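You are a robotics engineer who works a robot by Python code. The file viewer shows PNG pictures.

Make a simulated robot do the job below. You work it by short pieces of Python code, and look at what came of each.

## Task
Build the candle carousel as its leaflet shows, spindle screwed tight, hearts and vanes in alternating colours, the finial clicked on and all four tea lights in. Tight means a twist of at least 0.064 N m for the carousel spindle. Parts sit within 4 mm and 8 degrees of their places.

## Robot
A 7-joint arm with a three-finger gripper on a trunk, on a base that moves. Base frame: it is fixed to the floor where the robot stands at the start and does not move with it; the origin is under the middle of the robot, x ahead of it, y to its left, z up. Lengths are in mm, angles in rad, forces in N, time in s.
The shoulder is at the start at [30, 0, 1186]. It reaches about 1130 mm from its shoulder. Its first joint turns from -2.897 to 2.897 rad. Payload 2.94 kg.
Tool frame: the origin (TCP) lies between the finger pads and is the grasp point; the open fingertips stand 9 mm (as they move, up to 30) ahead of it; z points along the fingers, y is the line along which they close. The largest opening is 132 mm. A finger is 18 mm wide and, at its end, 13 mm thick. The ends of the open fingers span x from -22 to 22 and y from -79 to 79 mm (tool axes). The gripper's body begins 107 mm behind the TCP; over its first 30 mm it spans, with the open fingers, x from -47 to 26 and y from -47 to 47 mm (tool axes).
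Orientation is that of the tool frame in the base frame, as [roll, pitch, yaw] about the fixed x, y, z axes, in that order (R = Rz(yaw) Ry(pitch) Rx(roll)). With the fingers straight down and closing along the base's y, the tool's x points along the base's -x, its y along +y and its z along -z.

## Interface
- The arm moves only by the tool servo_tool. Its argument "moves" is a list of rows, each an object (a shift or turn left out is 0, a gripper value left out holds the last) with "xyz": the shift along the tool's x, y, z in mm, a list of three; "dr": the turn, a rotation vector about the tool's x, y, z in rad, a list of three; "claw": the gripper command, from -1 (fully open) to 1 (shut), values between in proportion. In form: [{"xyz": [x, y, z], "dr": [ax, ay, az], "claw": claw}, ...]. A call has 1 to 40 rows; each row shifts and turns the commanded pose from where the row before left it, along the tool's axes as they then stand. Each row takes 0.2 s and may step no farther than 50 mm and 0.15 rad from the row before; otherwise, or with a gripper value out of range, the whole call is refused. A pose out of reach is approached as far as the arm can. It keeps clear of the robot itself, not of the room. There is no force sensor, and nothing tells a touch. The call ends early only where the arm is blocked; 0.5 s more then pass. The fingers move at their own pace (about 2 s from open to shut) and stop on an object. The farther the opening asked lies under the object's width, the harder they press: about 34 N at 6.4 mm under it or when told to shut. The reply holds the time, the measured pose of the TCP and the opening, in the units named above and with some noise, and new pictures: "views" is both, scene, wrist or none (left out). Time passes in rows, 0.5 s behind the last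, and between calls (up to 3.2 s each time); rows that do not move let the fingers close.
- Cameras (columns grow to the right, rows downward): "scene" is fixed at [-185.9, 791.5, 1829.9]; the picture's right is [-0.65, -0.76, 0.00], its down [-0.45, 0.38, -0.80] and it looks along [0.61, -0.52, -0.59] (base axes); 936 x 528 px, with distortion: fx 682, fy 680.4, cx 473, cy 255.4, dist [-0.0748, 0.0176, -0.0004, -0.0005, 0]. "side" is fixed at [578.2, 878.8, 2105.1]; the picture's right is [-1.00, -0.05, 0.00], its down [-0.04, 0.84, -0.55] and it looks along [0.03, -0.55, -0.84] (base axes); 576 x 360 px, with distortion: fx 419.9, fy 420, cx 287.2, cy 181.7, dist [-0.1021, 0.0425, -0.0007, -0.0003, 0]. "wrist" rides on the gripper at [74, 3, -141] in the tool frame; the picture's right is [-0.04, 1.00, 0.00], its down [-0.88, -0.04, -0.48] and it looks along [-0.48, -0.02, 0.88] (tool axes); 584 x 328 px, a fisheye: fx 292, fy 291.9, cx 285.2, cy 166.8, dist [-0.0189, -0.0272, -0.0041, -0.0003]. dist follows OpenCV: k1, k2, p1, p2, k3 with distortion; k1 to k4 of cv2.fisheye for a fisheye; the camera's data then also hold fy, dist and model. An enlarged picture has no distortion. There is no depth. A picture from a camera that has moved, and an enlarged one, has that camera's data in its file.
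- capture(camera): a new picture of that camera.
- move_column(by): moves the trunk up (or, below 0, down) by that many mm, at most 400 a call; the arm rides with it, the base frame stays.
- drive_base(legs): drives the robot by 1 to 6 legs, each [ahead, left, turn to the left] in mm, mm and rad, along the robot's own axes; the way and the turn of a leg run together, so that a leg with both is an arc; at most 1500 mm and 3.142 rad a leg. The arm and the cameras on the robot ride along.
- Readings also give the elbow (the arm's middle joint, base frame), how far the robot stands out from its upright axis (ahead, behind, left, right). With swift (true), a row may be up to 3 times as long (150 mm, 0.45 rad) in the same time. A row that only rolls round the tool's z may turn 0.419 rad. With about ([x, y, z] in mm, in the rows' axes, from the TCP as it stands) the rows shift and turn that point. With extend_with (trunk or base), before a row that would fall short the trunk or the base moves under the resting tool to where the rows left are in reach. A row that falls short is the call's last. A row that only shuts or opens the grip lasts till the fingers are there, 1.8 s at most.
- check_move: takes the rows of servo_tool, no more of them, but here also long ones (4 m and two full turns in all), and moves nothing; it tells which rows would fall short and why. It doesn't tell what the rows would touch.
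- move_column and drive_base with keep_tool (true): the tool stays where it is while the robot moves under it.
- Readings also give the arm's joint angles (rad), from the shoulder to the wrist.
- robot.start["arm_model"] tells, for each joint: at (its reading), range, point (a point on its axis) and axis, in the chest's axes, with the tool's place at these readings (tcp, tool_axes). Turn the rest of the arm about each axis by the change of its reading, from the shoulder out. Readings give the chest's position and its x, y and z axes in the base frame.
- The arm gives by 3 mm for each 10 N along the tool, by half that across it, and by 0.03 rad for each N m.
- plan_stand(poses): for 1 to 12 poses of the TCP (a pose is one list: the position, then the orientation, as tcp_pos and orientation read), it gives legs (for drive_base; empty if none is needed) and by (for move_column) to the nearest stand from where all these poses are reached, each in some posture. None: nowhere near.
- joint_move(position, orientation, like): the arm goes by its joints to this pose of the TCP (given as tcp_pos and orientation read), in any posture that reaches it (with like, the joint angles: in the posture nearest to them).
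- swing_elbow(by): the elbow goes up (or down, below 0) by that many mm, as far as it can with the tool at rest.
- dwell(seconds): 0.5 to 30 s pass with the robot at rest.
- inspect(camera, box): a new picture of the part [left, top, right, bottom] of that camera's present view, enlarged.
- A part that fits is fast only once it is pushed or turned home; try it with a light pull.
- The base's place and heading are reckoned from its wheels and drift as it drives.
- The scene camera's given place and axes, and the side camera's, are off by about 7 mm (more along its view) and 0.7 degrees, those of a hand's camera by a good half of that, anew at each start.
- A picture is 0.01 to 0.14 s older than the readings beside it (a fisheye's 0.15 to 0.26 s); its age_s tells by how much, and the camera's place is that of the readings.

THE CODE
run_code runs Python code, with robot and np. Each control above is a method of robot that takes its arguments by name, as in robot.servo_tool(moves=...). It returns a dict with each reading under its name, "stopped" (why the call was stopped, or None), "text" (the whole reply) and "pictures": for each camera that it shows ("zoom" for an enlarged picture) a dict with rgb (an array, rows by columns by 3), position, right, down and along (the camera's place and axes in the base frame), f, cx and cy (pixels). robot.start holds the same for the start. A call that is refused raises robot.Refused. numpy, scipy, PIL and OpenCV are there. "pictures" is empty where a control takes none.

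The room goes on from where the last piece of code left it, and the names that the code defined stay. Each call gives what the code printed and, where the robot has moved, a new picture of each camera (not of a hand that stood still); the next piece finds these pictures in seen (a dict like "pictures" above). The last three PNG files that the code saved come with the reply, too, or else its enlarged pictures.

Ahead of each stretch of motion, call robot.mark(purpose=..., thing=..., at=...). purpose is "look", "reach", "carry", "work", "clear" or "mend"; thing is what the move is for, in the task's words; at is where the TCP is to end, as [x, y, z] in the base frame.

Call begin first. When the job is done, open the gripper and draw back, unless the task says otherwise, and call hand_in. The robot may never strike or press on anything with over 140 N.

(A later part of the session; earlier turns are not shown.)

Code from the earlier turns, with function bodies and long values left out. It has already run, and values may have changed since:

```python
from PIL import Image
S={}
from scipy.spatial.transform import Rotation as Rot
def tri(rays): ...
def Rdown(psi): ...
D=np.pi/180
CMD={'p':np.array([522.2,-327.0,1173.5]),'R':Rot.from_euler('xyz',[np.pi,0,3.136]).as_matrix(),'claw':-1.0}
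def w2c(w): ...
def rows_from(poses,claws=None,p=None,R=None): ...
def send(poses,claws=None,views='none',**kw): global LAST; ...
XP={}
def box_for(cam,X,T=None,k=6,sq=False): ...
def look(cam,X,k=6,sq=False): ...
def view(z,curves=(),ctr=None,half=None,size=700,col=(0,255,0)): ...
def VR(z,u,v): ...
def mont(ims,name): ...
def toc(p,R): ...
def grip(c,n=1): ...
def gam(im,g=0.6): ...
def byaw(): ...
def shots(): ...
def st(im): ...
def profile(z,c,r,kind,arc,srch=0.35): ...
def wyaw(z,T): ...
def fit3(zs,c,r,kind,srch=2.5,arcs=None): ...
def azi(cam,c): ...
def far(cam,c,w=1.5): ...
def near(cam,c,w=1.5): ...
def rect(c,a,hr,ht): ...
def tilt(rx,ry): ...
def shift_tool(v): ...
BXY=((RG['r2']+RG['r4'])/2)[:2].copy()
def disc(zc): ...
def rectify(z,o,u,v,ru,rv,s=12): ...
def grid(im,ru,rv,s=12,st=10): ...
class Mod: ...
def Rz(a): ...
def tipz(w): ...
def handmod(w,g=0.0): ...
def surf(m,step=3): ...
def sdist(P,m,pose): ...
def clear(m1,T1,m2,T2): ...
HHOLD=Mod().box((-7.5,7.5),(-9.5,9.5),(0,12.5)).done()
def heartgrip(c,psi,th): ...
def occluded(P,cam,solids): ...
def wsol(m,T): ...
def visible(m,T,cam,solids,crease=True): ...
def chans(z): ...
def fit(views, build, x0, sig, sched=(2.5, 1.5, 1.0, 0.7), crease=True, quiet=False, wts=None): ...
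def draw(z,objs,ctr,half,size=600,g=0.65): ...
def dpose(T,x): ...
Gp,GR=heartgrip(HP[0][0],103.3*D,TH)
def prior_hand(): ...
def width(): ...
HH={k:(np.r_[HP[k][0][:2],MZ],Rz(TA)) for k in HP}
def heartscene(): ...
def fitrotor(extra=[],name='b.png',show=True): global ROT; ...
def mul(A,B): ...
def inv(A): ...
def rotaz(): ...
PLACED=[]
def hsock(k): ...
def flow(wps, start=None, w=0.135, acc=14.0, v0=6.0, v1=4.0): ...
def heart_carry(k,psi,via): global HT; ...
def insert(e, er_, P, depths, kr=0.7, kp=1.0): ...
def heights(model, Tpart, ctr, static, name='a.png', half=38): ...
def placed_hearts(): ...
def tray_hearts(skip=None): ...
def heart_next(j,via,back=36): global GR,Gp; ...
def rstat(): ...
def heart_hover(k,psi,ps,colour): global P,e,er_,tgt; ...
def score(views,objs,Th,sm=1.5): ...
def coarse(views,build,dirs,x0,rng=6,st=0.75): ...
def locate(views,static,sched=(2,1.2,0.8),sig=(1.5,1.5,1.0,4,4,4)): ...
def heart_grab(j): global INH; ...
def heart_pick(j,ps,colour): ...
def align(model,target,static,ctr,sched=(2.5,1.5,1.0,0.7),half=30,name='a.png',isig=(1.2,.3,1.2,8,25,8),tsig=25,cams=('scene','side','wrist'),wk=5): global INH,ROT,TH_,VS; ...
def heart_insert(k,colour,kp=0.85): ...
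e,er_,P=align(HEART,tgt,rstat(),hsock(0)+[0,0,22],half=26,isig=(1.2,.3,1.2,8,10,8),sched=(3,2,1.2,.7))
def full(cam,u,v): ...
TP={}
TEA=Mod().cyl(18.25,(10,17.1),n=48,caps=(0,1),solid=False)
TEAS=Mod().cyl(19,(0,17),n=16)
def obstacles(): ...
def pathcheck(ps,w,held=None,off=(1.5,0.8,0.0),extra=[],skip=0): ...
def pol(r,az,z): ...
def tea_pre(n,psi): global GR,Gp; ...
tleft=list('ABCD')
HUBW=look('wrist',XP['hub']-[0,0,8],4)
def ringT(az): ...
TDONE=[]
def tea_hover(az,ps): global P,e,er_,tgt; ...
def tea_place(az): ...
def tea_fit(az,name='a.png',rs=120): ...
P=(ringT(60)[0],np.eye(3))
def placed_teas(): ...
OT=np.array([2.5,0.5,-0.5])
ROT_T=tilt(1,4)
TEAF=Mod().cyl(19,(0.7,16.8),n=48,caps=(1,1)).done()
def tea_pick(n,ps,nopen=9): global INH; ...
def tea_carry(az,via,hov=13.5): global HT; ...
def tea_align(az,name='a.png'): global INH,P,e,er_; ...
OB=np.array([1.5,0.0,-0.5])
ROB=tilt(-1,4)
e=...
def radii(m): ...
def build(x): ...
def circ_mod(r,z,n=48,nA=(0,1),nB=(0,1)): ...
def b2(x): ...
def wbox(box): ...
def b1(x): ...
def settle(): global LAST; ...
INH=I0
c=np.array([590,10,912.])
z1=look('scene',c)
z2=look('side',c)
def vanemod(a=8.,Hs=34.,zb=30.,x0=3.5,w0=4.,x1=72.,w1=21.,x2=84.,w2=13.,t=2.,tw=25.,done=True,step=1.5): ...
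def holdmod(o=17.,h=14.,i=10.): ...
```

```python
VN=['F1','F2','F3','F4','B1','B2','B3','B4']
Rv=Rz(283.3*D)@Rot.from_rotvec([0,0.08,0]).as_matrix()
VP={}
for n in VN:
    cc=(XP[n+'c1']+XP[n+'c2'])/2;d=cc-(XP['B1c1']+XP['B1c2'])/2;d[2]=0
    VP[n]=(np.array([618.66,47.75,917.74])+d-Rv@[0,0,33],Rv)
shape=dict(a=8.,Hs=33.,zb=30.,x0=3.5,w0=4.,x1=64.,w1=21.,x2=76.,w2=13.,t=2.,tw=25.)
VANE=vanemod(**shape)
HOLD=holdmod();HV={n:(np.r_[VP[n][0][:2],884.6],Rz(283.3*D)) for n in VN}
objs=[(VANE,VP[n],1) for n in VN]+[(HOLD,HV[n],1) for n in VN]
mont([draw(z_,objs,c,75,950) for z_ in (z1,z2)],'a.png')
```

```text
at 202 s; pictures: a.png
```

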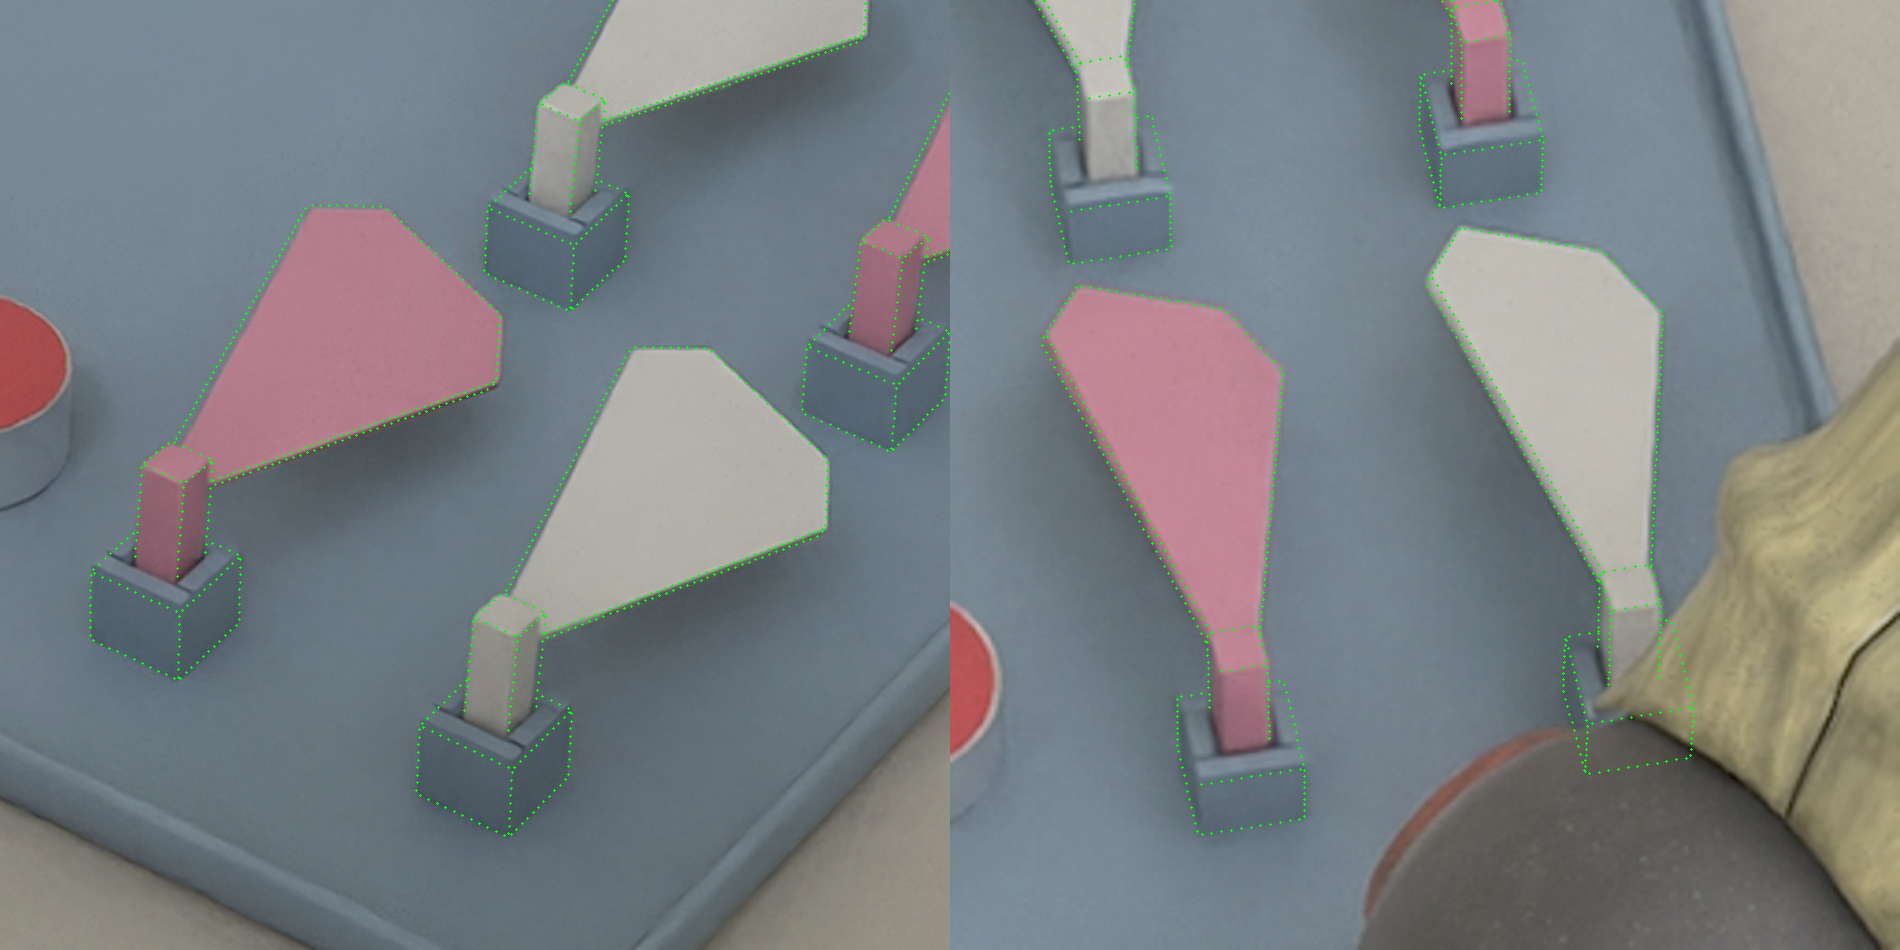

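```python
VANES=vanemod(**shape)
vleft=list(VN)
PLACED[:]=[p for p in PLACED if not p[0].startswith('vane')]
print([p[0] for p in PLACED],OT,OB,1000*Rot.from_matrix(ROB).as_rotvec(),1000*Rot.from_matrix(ROT_T).as_rotvec())
def tray_obs(): return [('vane'+n,VANE,VP[n]) for n in vleft]+[('hold'+n,HOLD,HV[n]) for n in VN]
pre,Rp=tea_pre('B',200);p0=CMD['p'].copy();R0c=CMD['R'].copy()
ps=flow([(pol(92,150,1000),R0c,25,28),(pol(135,205,1003),Rdown(172*D),50,44),(pre+[0,0,45],Rp,35,46),(pre,Rp,0,18)])
pathcheck(ps,[48]*9+[52]*(len(ps)-9),extra=placed_hearts()+placed_teas()+tray_obs())
hm=handmod(52)
print({n:round(clear(hm,(Gp,GR),m,T),1) for n,m,T in tray_obs() if n[-2:] in('B1','F1')})
```

```text
[] [ 2.5  0.5 -0.5] [ 1.5  0.  -0.5] [-1.  4.  0.] [1. 4. 0.]
  clearance {'rotor': (11.9, 0), 'spindle': (37.4, 0), 'heart2': (18.2, 4), 'heart3': (29.1, 8), 'heart1': (16.5, 3), 'vaneB1': (22.8, 14), 'holdB1': (27.7, 14)} rows 15
{'vaneF1': np.float64(69.7), 'vaneB1': np.float64(20.7), 'holdF1': np.float64(79.0), 'holdB1': np.float64(17.3)}
at 202 s; pictures: none, as the robot has not moved
```

```python
def tea_pick(n,ps,nopen=9):
    global INH,ZC
    robot.mark(purpose='reach',thing='tea light',at=list(Gp))
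    send(ps,[None]*nopen+[w2c(52)]*(len(ps)-nopen));settle()
    zc=look('wrist',TP[n][0]+[0,0,17],1.8);ZC=zc
    T,objs=locate([zc],[(m,TP[k],1) for k in tleft for m in (TEA,TEAF)]+[(HHOLD,HH[k],1) for k in HH]+[(VANE,VP[k],1) for k in vleft])
    im=draw(zc,objs,TP[n][0]+[0,0,17],90,800)
    p1,R1=toc(Gp,GR);p0=CMD['p'].copy();print('  step',p1-p0)
    assert np.linalg.norm((p1-p0)[:2])<5 and abs(p1[2]-p0[2]+32)<4.5
    ps=[(np.r_[p1[:2],p0[2]+(p1[2]-p0[2])*t],R1) for t in (0.2,0.5,0.8,1.0)]
    send(ps+[ps[-1]],[None,None,None,None,w2c(31)])
    INH=mul(inv((Gp,GR)),TP[n]);tleft.remove(n)
    z1=look('scene',TP[n][0]+[0,0,20]);mont([im,gam(view(z1,[],TP[n][0]+[0,0,20],40,800))],'a.png')
_bf=box_for
def box_for(cam,X,T,k,sq=False):
    b=np.array(_bf(cam,X,T,k,sq),float);W,Hh={'scene':(936,528),'side':(576,360),'wrist':(584,328)}[cam]
    return [max(b[0],0),max(b[1],0),min(b[2],W),min(b[3],Hh)]
robot.mark(purpose='clear',thing='tea light',at=list(CMD['p']+[0,0,40]))
grip(w2c(48));TDONE.append(150)
tea_pick('B',ps)
```

```text
t 203.0 cmd [555.92 303.01 937.  ] err [ 3.08  2.09 -2.3 ] rot err mrad [ 0.31  1.03 -0.02] w 48.2 q [-0.69 -0.02  0.58  1.75 -0.02  0.83  1.22]  
t 206.3 cmd [672.35  44.59 955.5 ] err [1.55 0.21 0.3 ] rot err mrad [-0.41  0.29 -1.48] w 52.3 q [-0.09 -0.01  0.55  1.72  0.    0.88 -0.26]  
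  coarse 0.8 (np.float64(0.0), np.float64(-1.5))
  fit [ 0.08 -0.45  0.25 -1.16  1.48 -4.06] sd [0.19 0.23 0.31 3.43 3.13 1.15] wr/0:25/42 wr/1:48/87 wr/12:113/175 wr/13:67/96
  hand [674.07  43.25 956.68] off [ 1.72 -1.34  1.18] [-0.69  1.57 -4.62]
  step [  0.78   1.84 -33.68]
t 209.6 cmd [673.12  46.44 921.82] err [ 2.28 -0.14 -1.22] rot err mrad [-1.6   2.3   4.91] w 37.1 q [-0.1   0.02  0.58  1.72 -0.    0.81 -0.26]
at 210 s; pictures: scene, wrist, side, a.png
```

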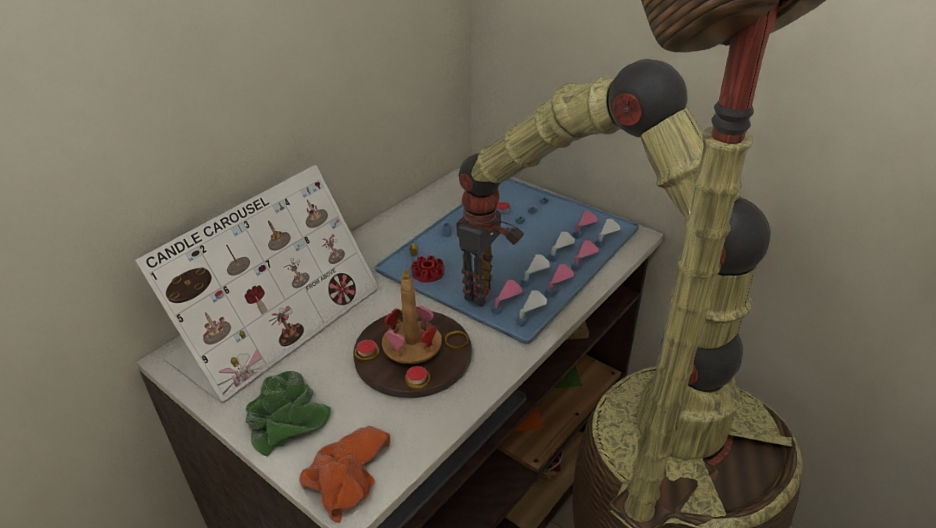

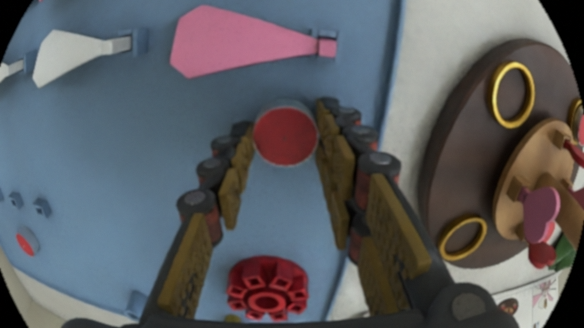

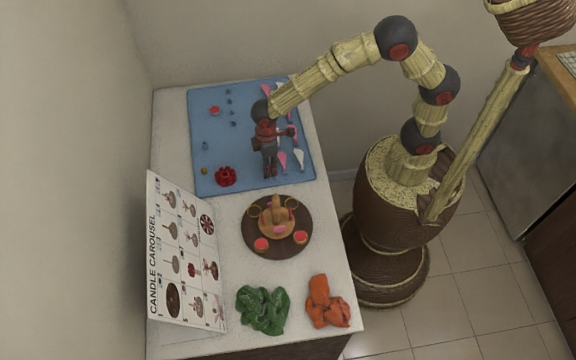

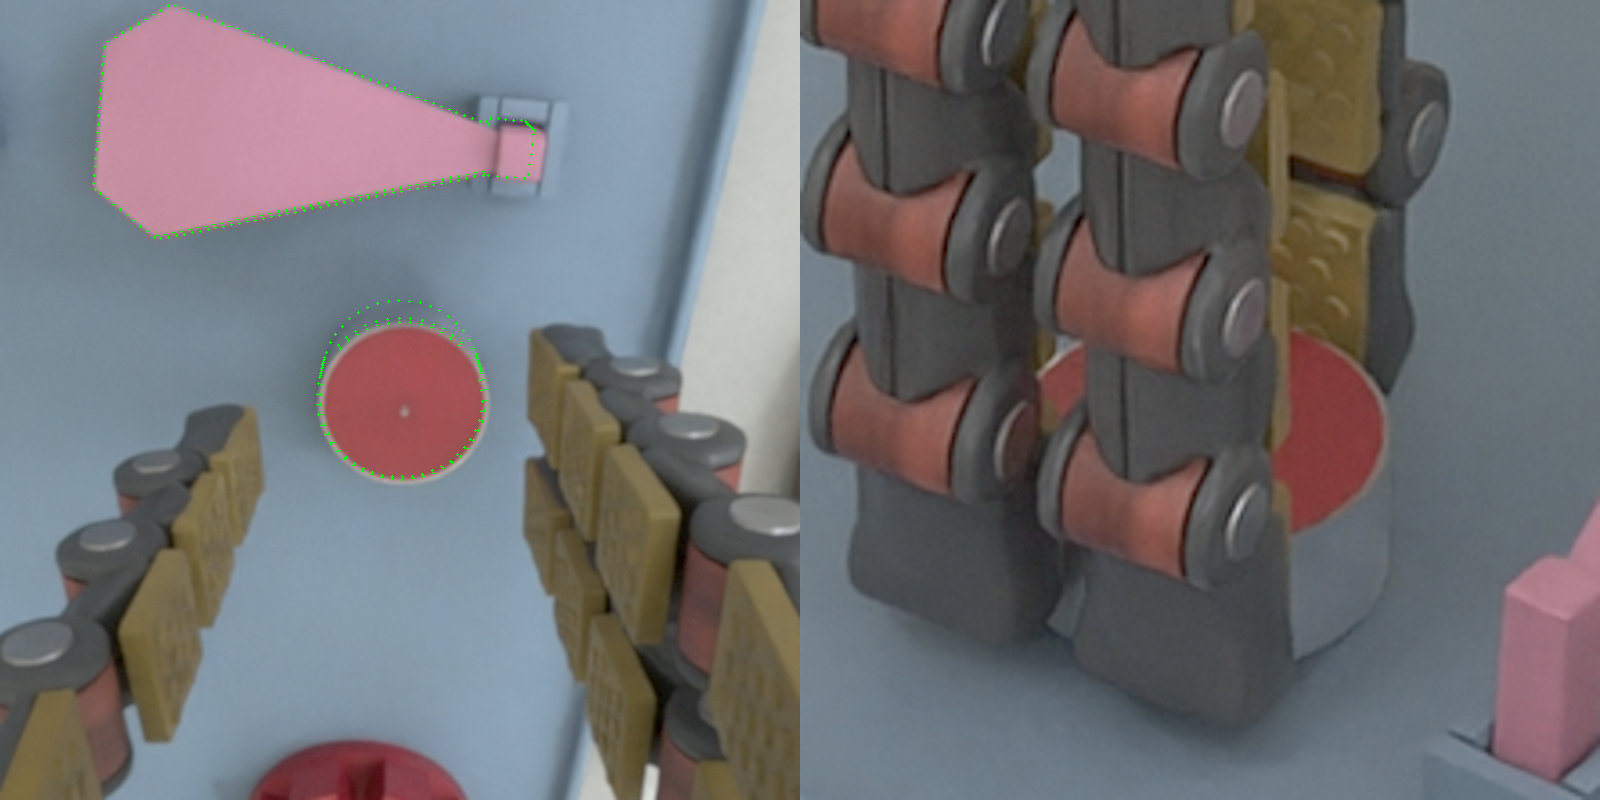

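```python
ZV=wbox([150,0,360,110]);ZV0=ZC
ps=tea_carry(240,[(pol(150,262,1000),222,45,40)],hov=12.5)
pathcheck(ps,37,held=(TEAS,INH),extra=placed_hearts()+placed_teas()+tray_obs(),skip=0)
gam(Image.fromarray(ZV['rgb'])).resize((1400,733)).save('a.png')
```

```text
clearance {'rotor': (8.5, 12), 'spindle': (34.0, 12), 'heart2': (11.9, 11), 'heart3': (21.9, 12), 'vaneB1': (20.2, 0), 'holdB1': (19.7, 0)} rows 13
at 210 s; pictures: a.png
```

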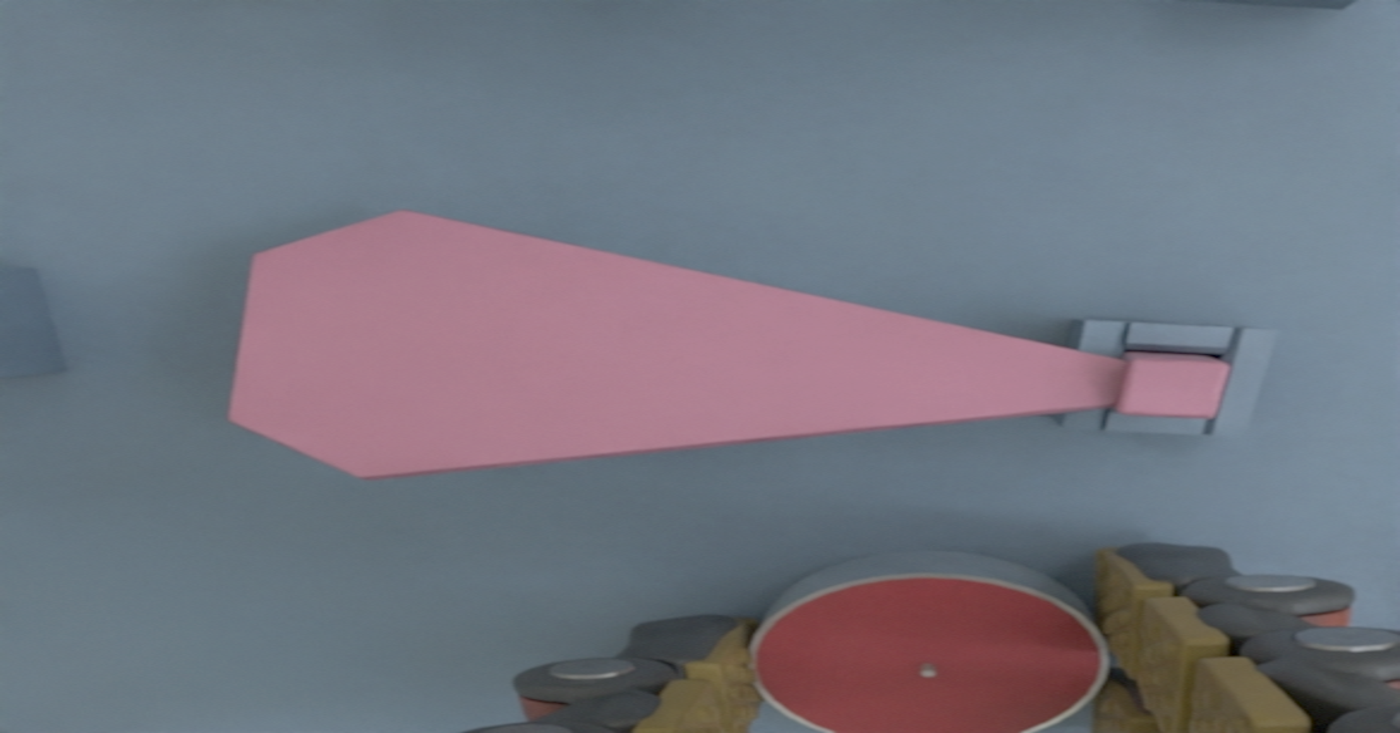

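```python
def tea_hover(az,ps):
    robot.mark(purpose='carry',thing='tea light',at=list(mul(HT,inv(INH))[0]));send(ps);settle()
    tea_align(az)
tea_hover(240,ps)
```

```text
t 212.7 cmd [588.58 181.76 951.4 ] err [ 3.72  0.34 -1.1 ] rot err mrad [ 1.91 -2.97  5.38] w 37.1 q [-0.42 -0.12  0.57  1.84  0.    0.84 -0.64]  
  coarse 2.53 (np.float64(0.0), np.float64(-1.5))
  fit [-0.49 -1.81  1.29 -0.23  1.03 -0.32  0.89 -0.2  -1.56 -8.29 -1.21 -0.  ] sd [0.18 0.19 0.29 3.77 3.45 2.21 0.16 0.11 0.29 8.43 9.75 1.  ] sc/0:1/1 sc/1:3/3 sc/2:36/52 sc/3:747/809 si/0:19/25 si/1:38/48 si/2:26/28 si/3:474/603 wr/0:41/42 wr/1:76/85 wr/2:36/39 wr/3:113/126
  off [ 3.46 -0.57 -0.33] [1.39 0.03 5.54] | light - place [ 1.84 -1.35 14.23] mrad [ 7.57  2.64 -0.  ]
at 213 s; pictures: scene, wrist, side, a.png
```

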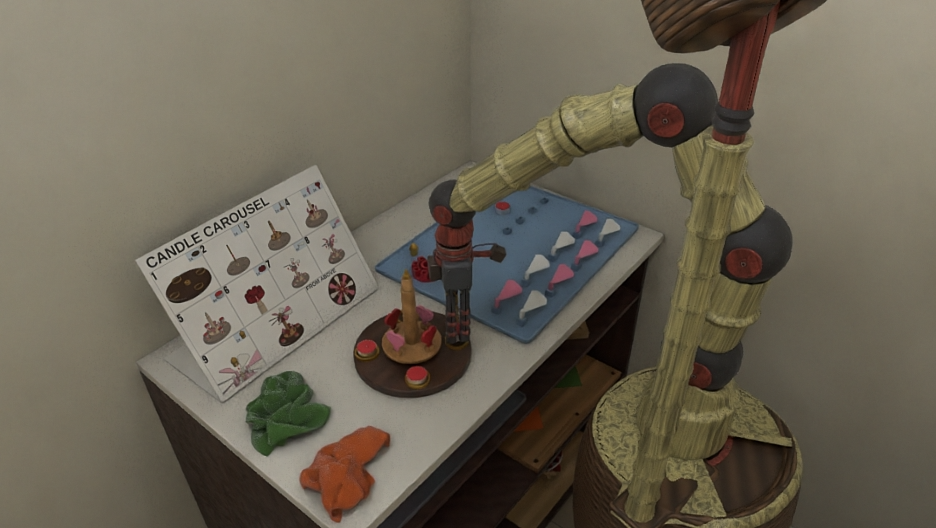

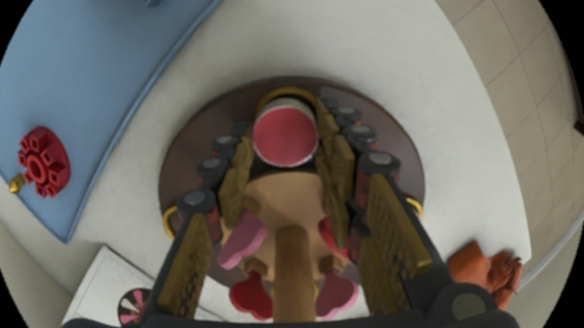

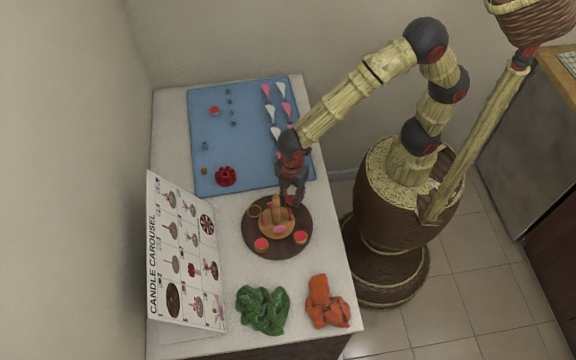

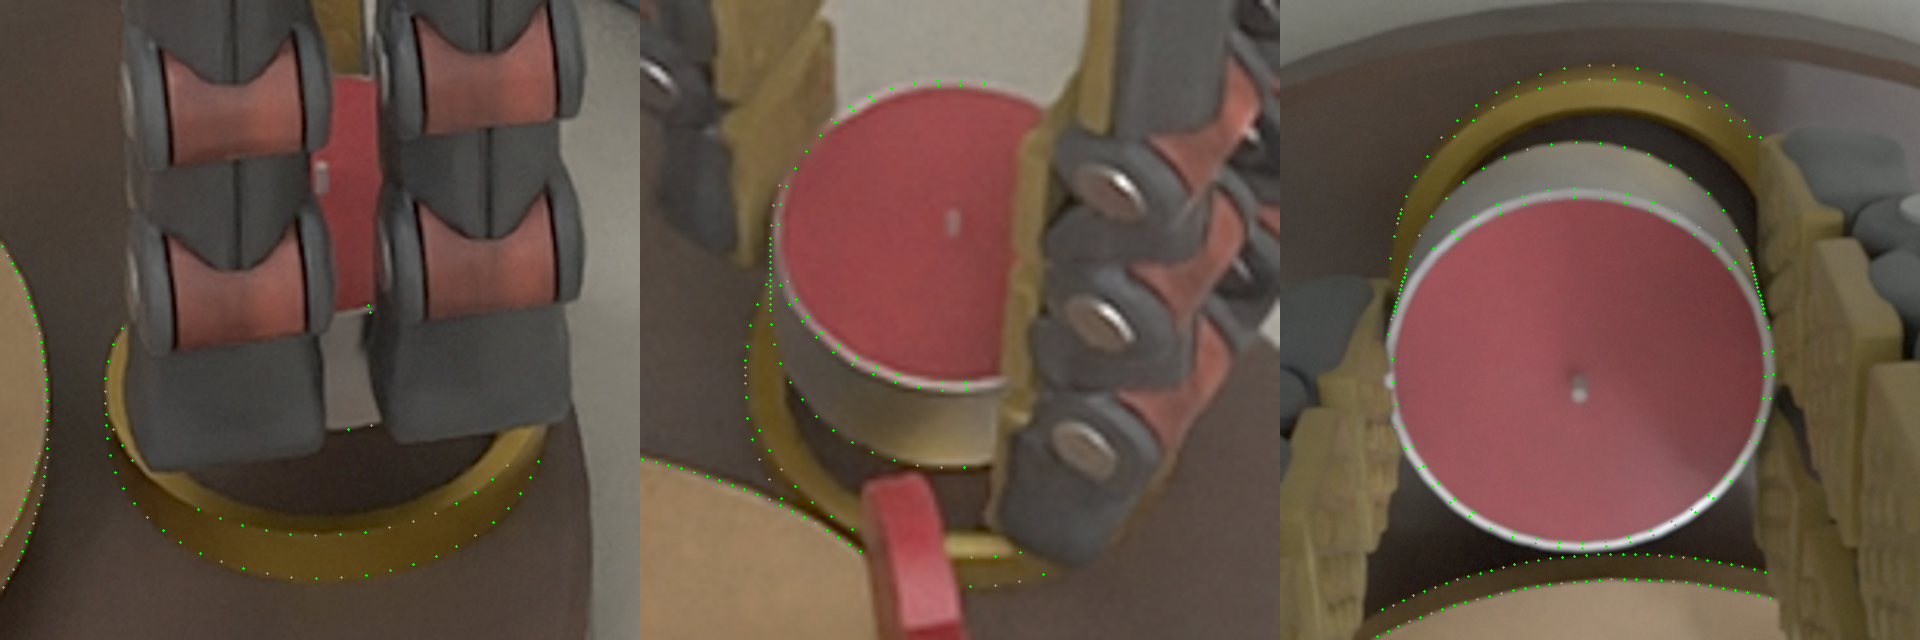

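```python
def tea_down(az):
    h=e[2];insert(e,er_,P,[(h-8)*0.5,h-8],kp=0.9,kr=0.0);settle();tea_align(az,'b.png')
    h=e[2];d=np.linalg.norm(e[:2]);assert d<2.5
    if d<0.7: insert(e,er_,P,[h-5.5,h-2.5,h-0.6],kp=0.7,kr=0)
    else: insert(e,er_,P,[0,h-6.8,h-4.6,h-2.3,h-0.6],kp=0.8,kr=0)
    settle();tea_align(az,'c.png')
tea_down(240)
```

```text
t 213.9 cmd [586.92 182.97 945.17] err [ 3.58 -0.37 -0.57] rot err mrad [ 0.67 -1.11  5.39] w 37.1 q [-0.42 -0.11  0.58  1.84  0.    0.82 -0.64]  
  coarse 2.58 (np.float64(0.0), np.float64(-0.75))
  fit [-0.47 -0.91  0.33 -0.44  0.21 -0.63  0.17 -0.01 -0.37 -1.1   3.5  -0.01] sd [0.16 0.17 0.27 3.75 3.43 2.25 0.16 0.1  0.29 8.25 9.48 1.  ] sc/0:1/1 sc/1:3/3 sc/2:21/30 sc/3:745/809 si/0:22/25 si/1:38/46 si/2:23/24 si/3:494/603 wr/0:38/42 wr/1:80/85 wr/2:35/39 wr/3:114/120
  off [ 2.89 -0.6  -0.28] [ 0.82 -2.11  4.86] | light - place [-0.38 -0.34  8.42] mrad [ 4.51  3.2  -0.  ]
t 215.4 cmd [587.19 183.21 937.35] err [ 4.01  1.79 -1.85] rot err mrad [ 1.91 -2.97  5.38] w 37.1 q [-0.42 -0.1   0.59  1.84  0.    0.81 -0.63]  
  coarse 2.64 (np.float64(0.0), np.float64(-1.5))
  fit [-0.43 -1.92  0.56 -1.24  1.15  0.49  0.06 -0.04 -0.41  2.21 -0.89 -0.01] sd [0.16 0.16 0.27 3.71 3.57 2.34 0.18 0.13 0.29 9.49 9.98 1.  ] sc/0:0/1 sc/1:2/3 sc/2:11/17 sc/3:749/809 si/0:22/25 si/1:32/44 si/2:17/21 si/3:488/603 wr/0:26/43 wr/1:70/85 wr/2:34/39 wr/3:115/117
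  off [ 3.48 -0.23 -0.21] [ 0.21 -1.12  5.65] | light - place [0.44 0.17 1.08] mrad [ 3.57  1.83 -0.  ]
at 216 s; pictures: scene, wrist, side, b.png, c.png
```

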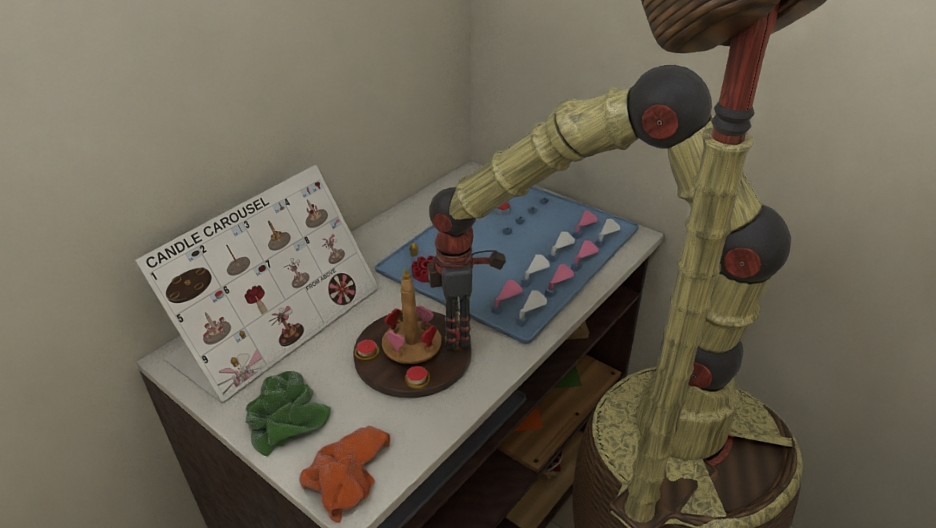

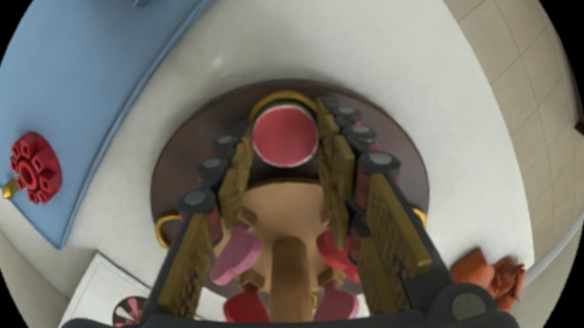

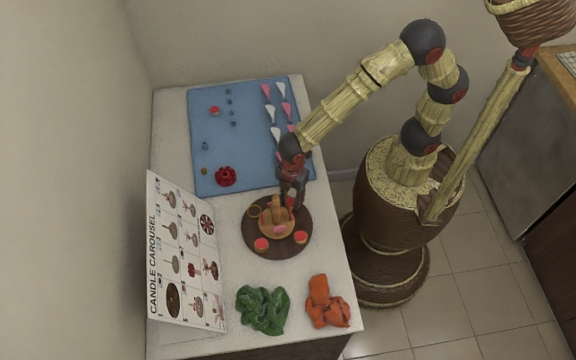

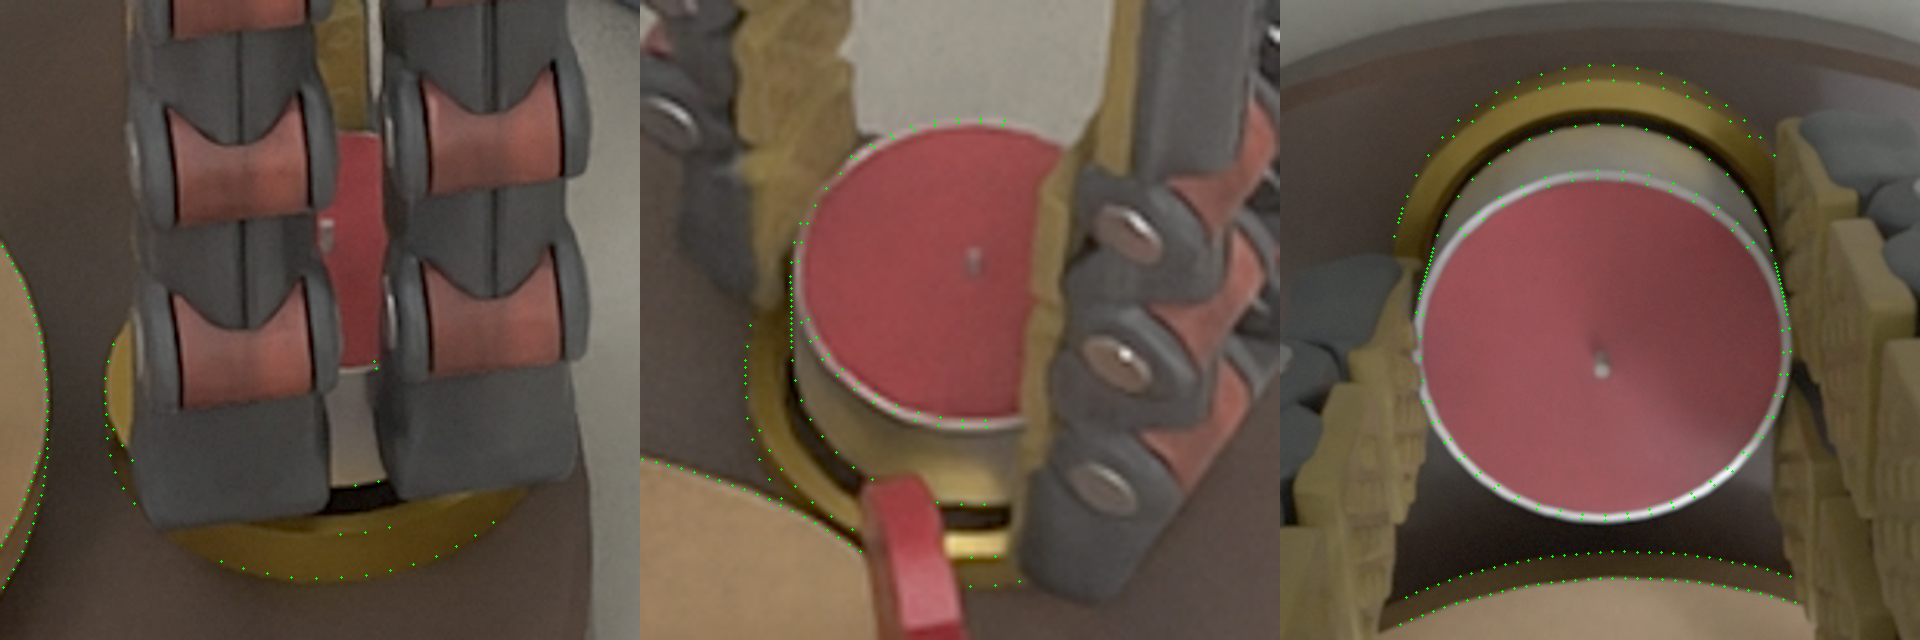

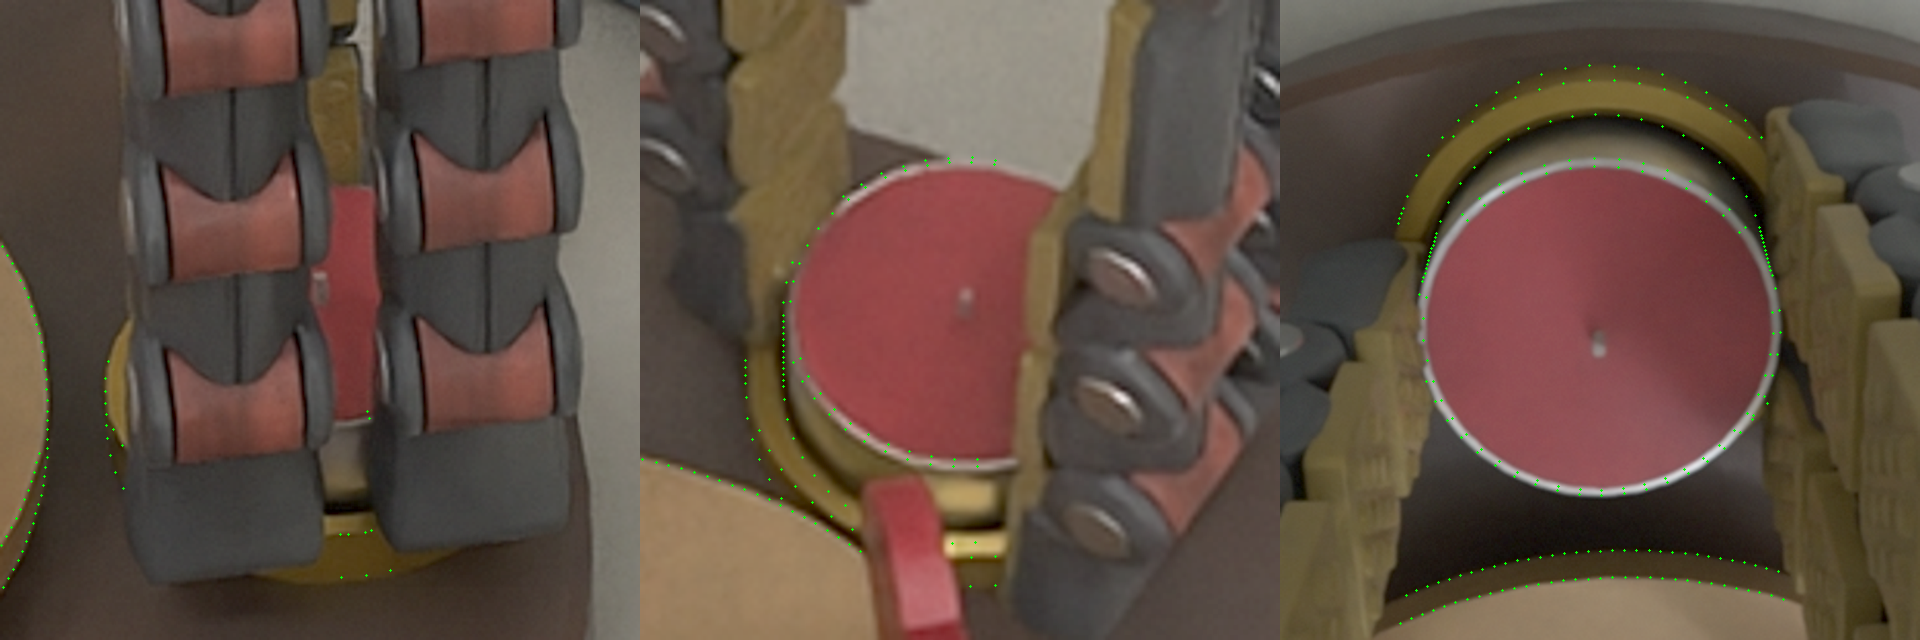

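```python
def tray_obs(): return [('vane'+n,VANE,VP[n]) for n in vleft]+[('hold'+n,HOLD,HV[n]) for n in VN]+[('hh%s'%k,HHOLD,HH[k]) for k in HH]
print({k:HH[k][0] for k in HH})
pre,Rp=tea_pre('C',283);p0=CMD['p'].copy();R0c=CMD['R'].copy()
ps=flow([(p0+[-1,-3,62],R0c,28,28),(np.array([680,40,1010.]),Rdown(255*D),80,46),(pre+[0,0,45],Rp,35,48),(pre,Rp,0,18)])
pathcheck(ps,[48]*9+[52]*(len(ps)-9),extra=placed_hearts()+placed_teas()+tray_obs())
hm=handmod(52)
print({n:round(clear(hm,(Gp,GR),m,T),1) for n,m,T in tray_obs() if n[:2]=='hh'})
r=robot.check_move(moves=rows_from(ps,None));print(r['text'][:400])
```

```text
{0: array([ 820.94, -167.74,  884.6 ]), 1: array([ 834.44, -224.15,  884.6 ]), 2: array([ 847.91, -280.68,  884.6 ]), 3: array([ 861.01, -336.74,  884.6 ])}
  clearance {'rotor': (9.7, 0), 'spindle': (33.8, 0), 'heart2': (16.5, 0), 'heart3': (22.5, 0), 'hh1': (29.1, 17), 'hh2': (29.2, 17)} rows 18
{'hh0': np.float64(39.4), 'hh1': np.float64(16.9), 'hh2': np.float64(16.7), 'hh3': np.float64(68.7)}
every row is in reach
at 216 s; pictures: scene, wrist, side
```

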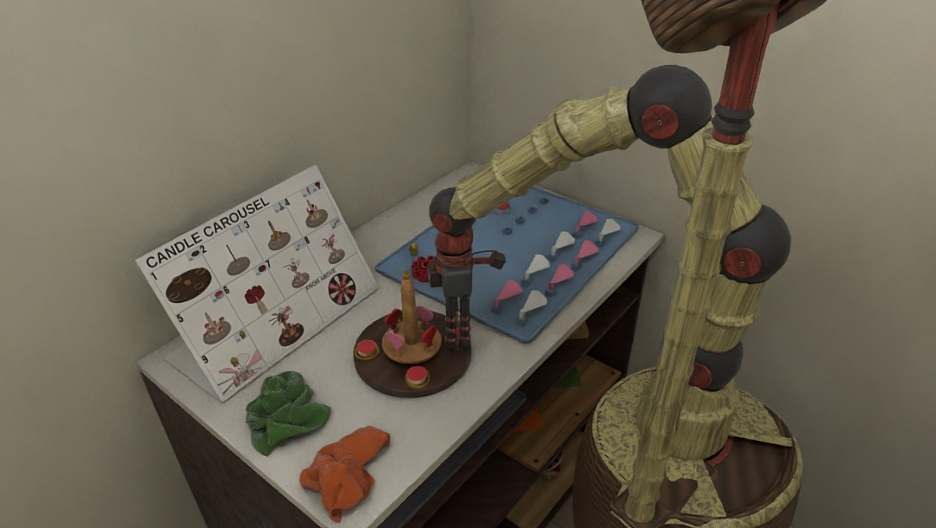

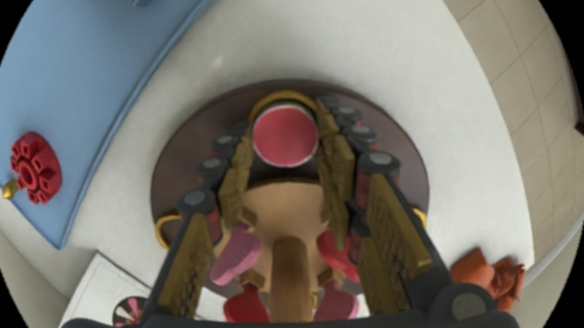

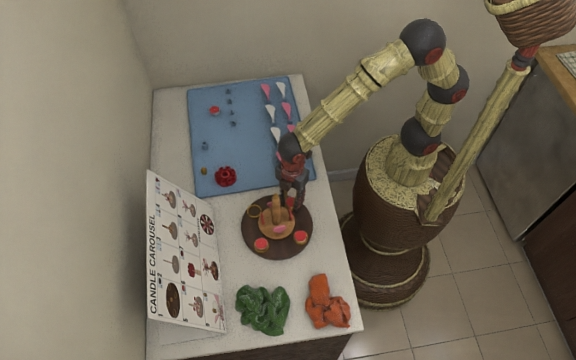

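```python
robot.mark(purpose='clear',thing='tea light',at=list(CMD['p']+[0,0,40]))
grip(w2c(48));TDONE.append(240)
tea_pick('C',ps)
ps=tea_carry(330,[(pol(175,318,1000),318,60,46)],hov=12.0)
pathcheck(ps,37,held=(TEAS,INH),extra=placed_hearts()+placed_teas()+tray_obs(),skip=0)
```

```text
t 216.6 cmd [587.19 183.21 937.35] err [ 4.01  1.29 -1.45] rot err mrad [ 0.67 -1.11  5.39] w 48.0 q [-0.42 -0.1   0.59  1.84  0.    0.81 -0.64]  
t 221.4 cmd [ 897.54 -223.97  955.5 ] err [3.66 3.27 0.6 ] rot err mrad [5.25 3.36 2.91] w 52.1 q [ 0.29  0.68  0.28  0.96  0.    1.22 -2.1 ]  
  coarse 0.76 (np.float64(-2.25), np.float64(-1.5))
  fit [-1.73 -1.34  0.56  0.94 -0.06 -1.76] sd [0.26 0.29 0.4  3.63 3.79 2.08] wr/0:28/42 wr/1:48/87 wr/4:54/89 wr/5:21/24
  hand [ 899.   -222.94  955.67] off [1.46 1.04 0.17] [3.55 3.13 2.24]
  step [  1.04  -0.54 -32.67]
t 224.5 cmd [ 898.58 -224.51  922.83] err [ 4.02  3.21 -0.43] rot err mrad [-0.3  -2.46  5.16] w 37.0 q [ 0.29  0.69  0.3   0.98  0.    1.16 -2.1 ]  
  clearance {'hh0': (39.6, 0), 'hh1': (22.2, 0), 'hh2': (22.5, 0), 'heart3': (12.4, 19), 'rotor': (8.4, 19), 'spindle': (33.1, 19), 'heart0': (20.9, 19)} rows 20
at 225 s; pictures: scene, wrist, side, a.png
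```

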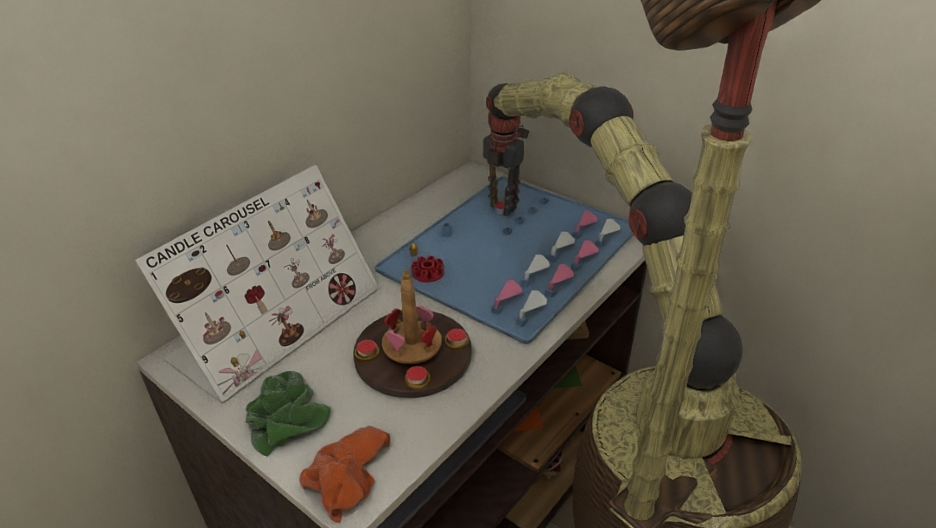

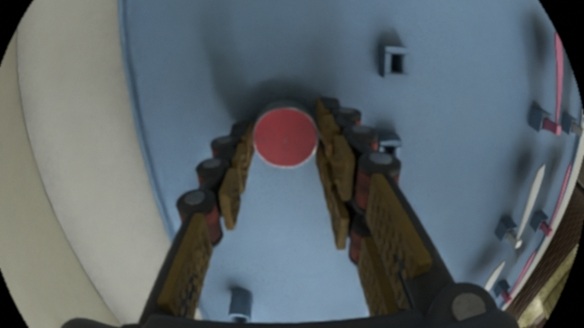

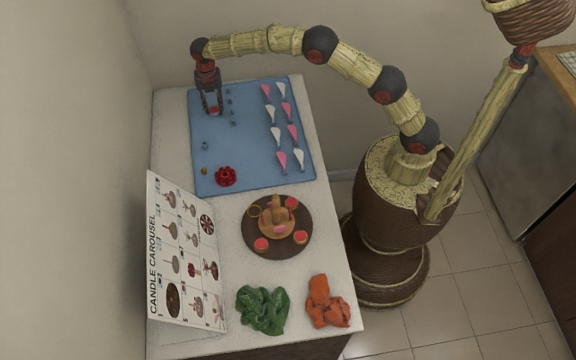

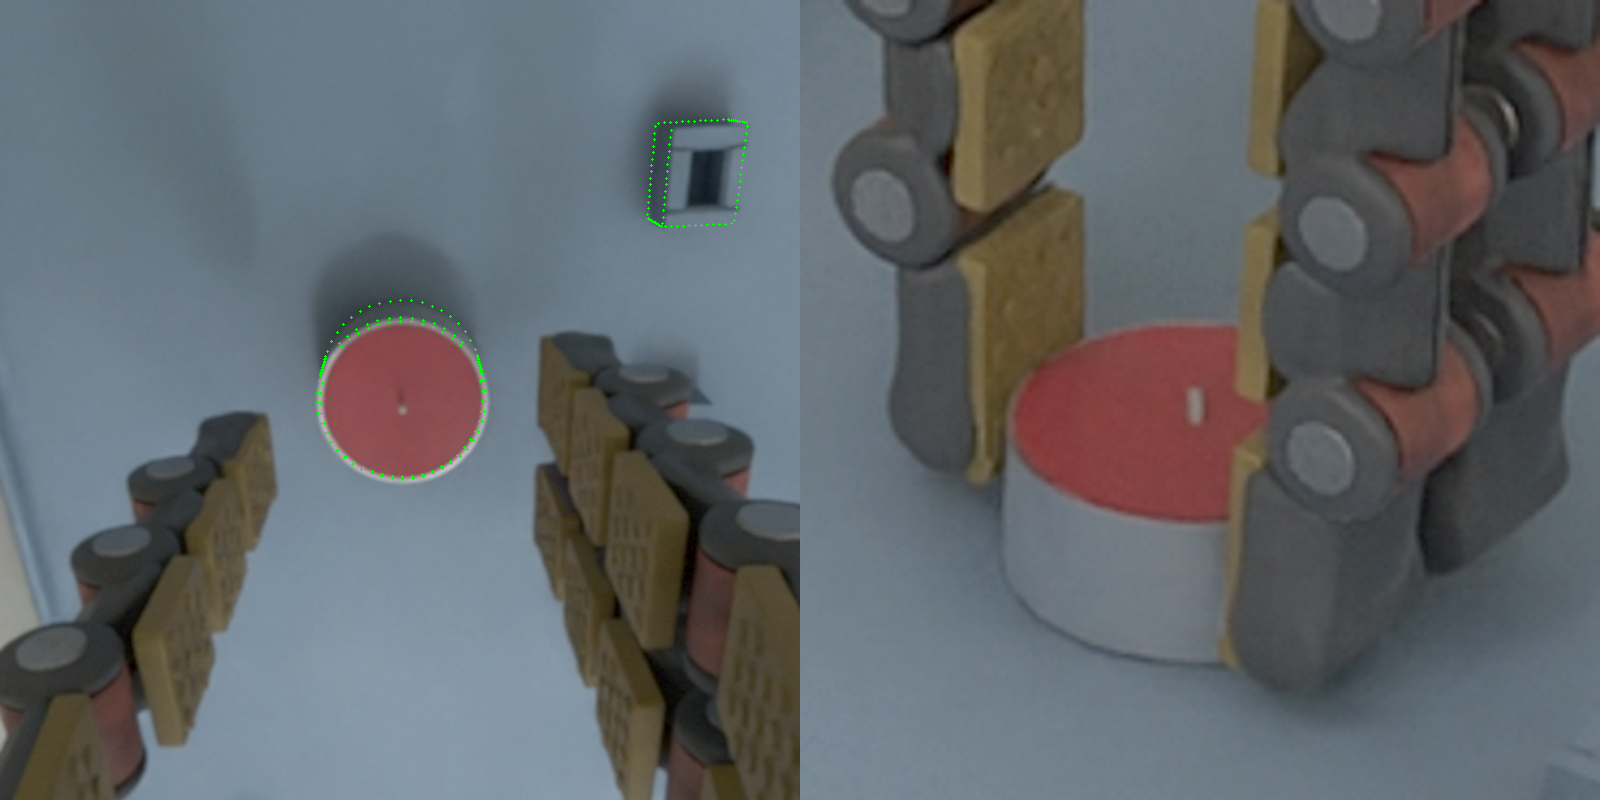

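```python
hc=np.array([820.1,77.2,897.]);fc=np.array([898.5,59,900.]);tc=np.r_[BXY[:2],1065.]
HUBS=[look('scene',hc),look('side',hc)];FINS=[look('scene',fc),look('side',fc)];TOPS=[look('scene',tc),look('side',tc)]
tea_hover(330,ps)
mont([gam(view(z_,[],hc,45,640),0.5) for z_ in HUBS+[HUBW]],'b.png')
```

```text
t 229.5 cmd [708.34 214.26 950.9 ] err [ 5.26  0.34 -0.8 ] rot err mrad [-0.99  2.84  1.6 ] w 37.0 q [-0.39  0.18  0.5   1.52  0.    0.94 -2.24]  
  coarse 2.62 (np.float64(0.0), np.float64(-0.75))
  fit [ 0.55 -1.41  0.59  0.36 -0.67  0.01 -0.1  -0.27 -0.92  1.41 -2.24 -0.  ] sd [0.18 0.18 0.27 3.47 3.53 2.08 0.15 0.1  0.28 8.17 8.61 1.  ] sc/0:12/13 sc/1:6/12 sc/2:14/19 sc/3:667/755 si/0:24/26 si/1:49/53 si/2:39/45 si/3:671/773 wr/0:43/44 wr/1:73/86 wr/2:33/38 wr/3:124/132
  off [ 5.02 -1.16 -0.78] [-1.38  2.89  1.89] | light - place [ 3.61 -0.89 12.64] mrad [ 1.96  0.13 -0.  ]
at 230 s; pictures: scene, wrist, side, a.png, b.png
```

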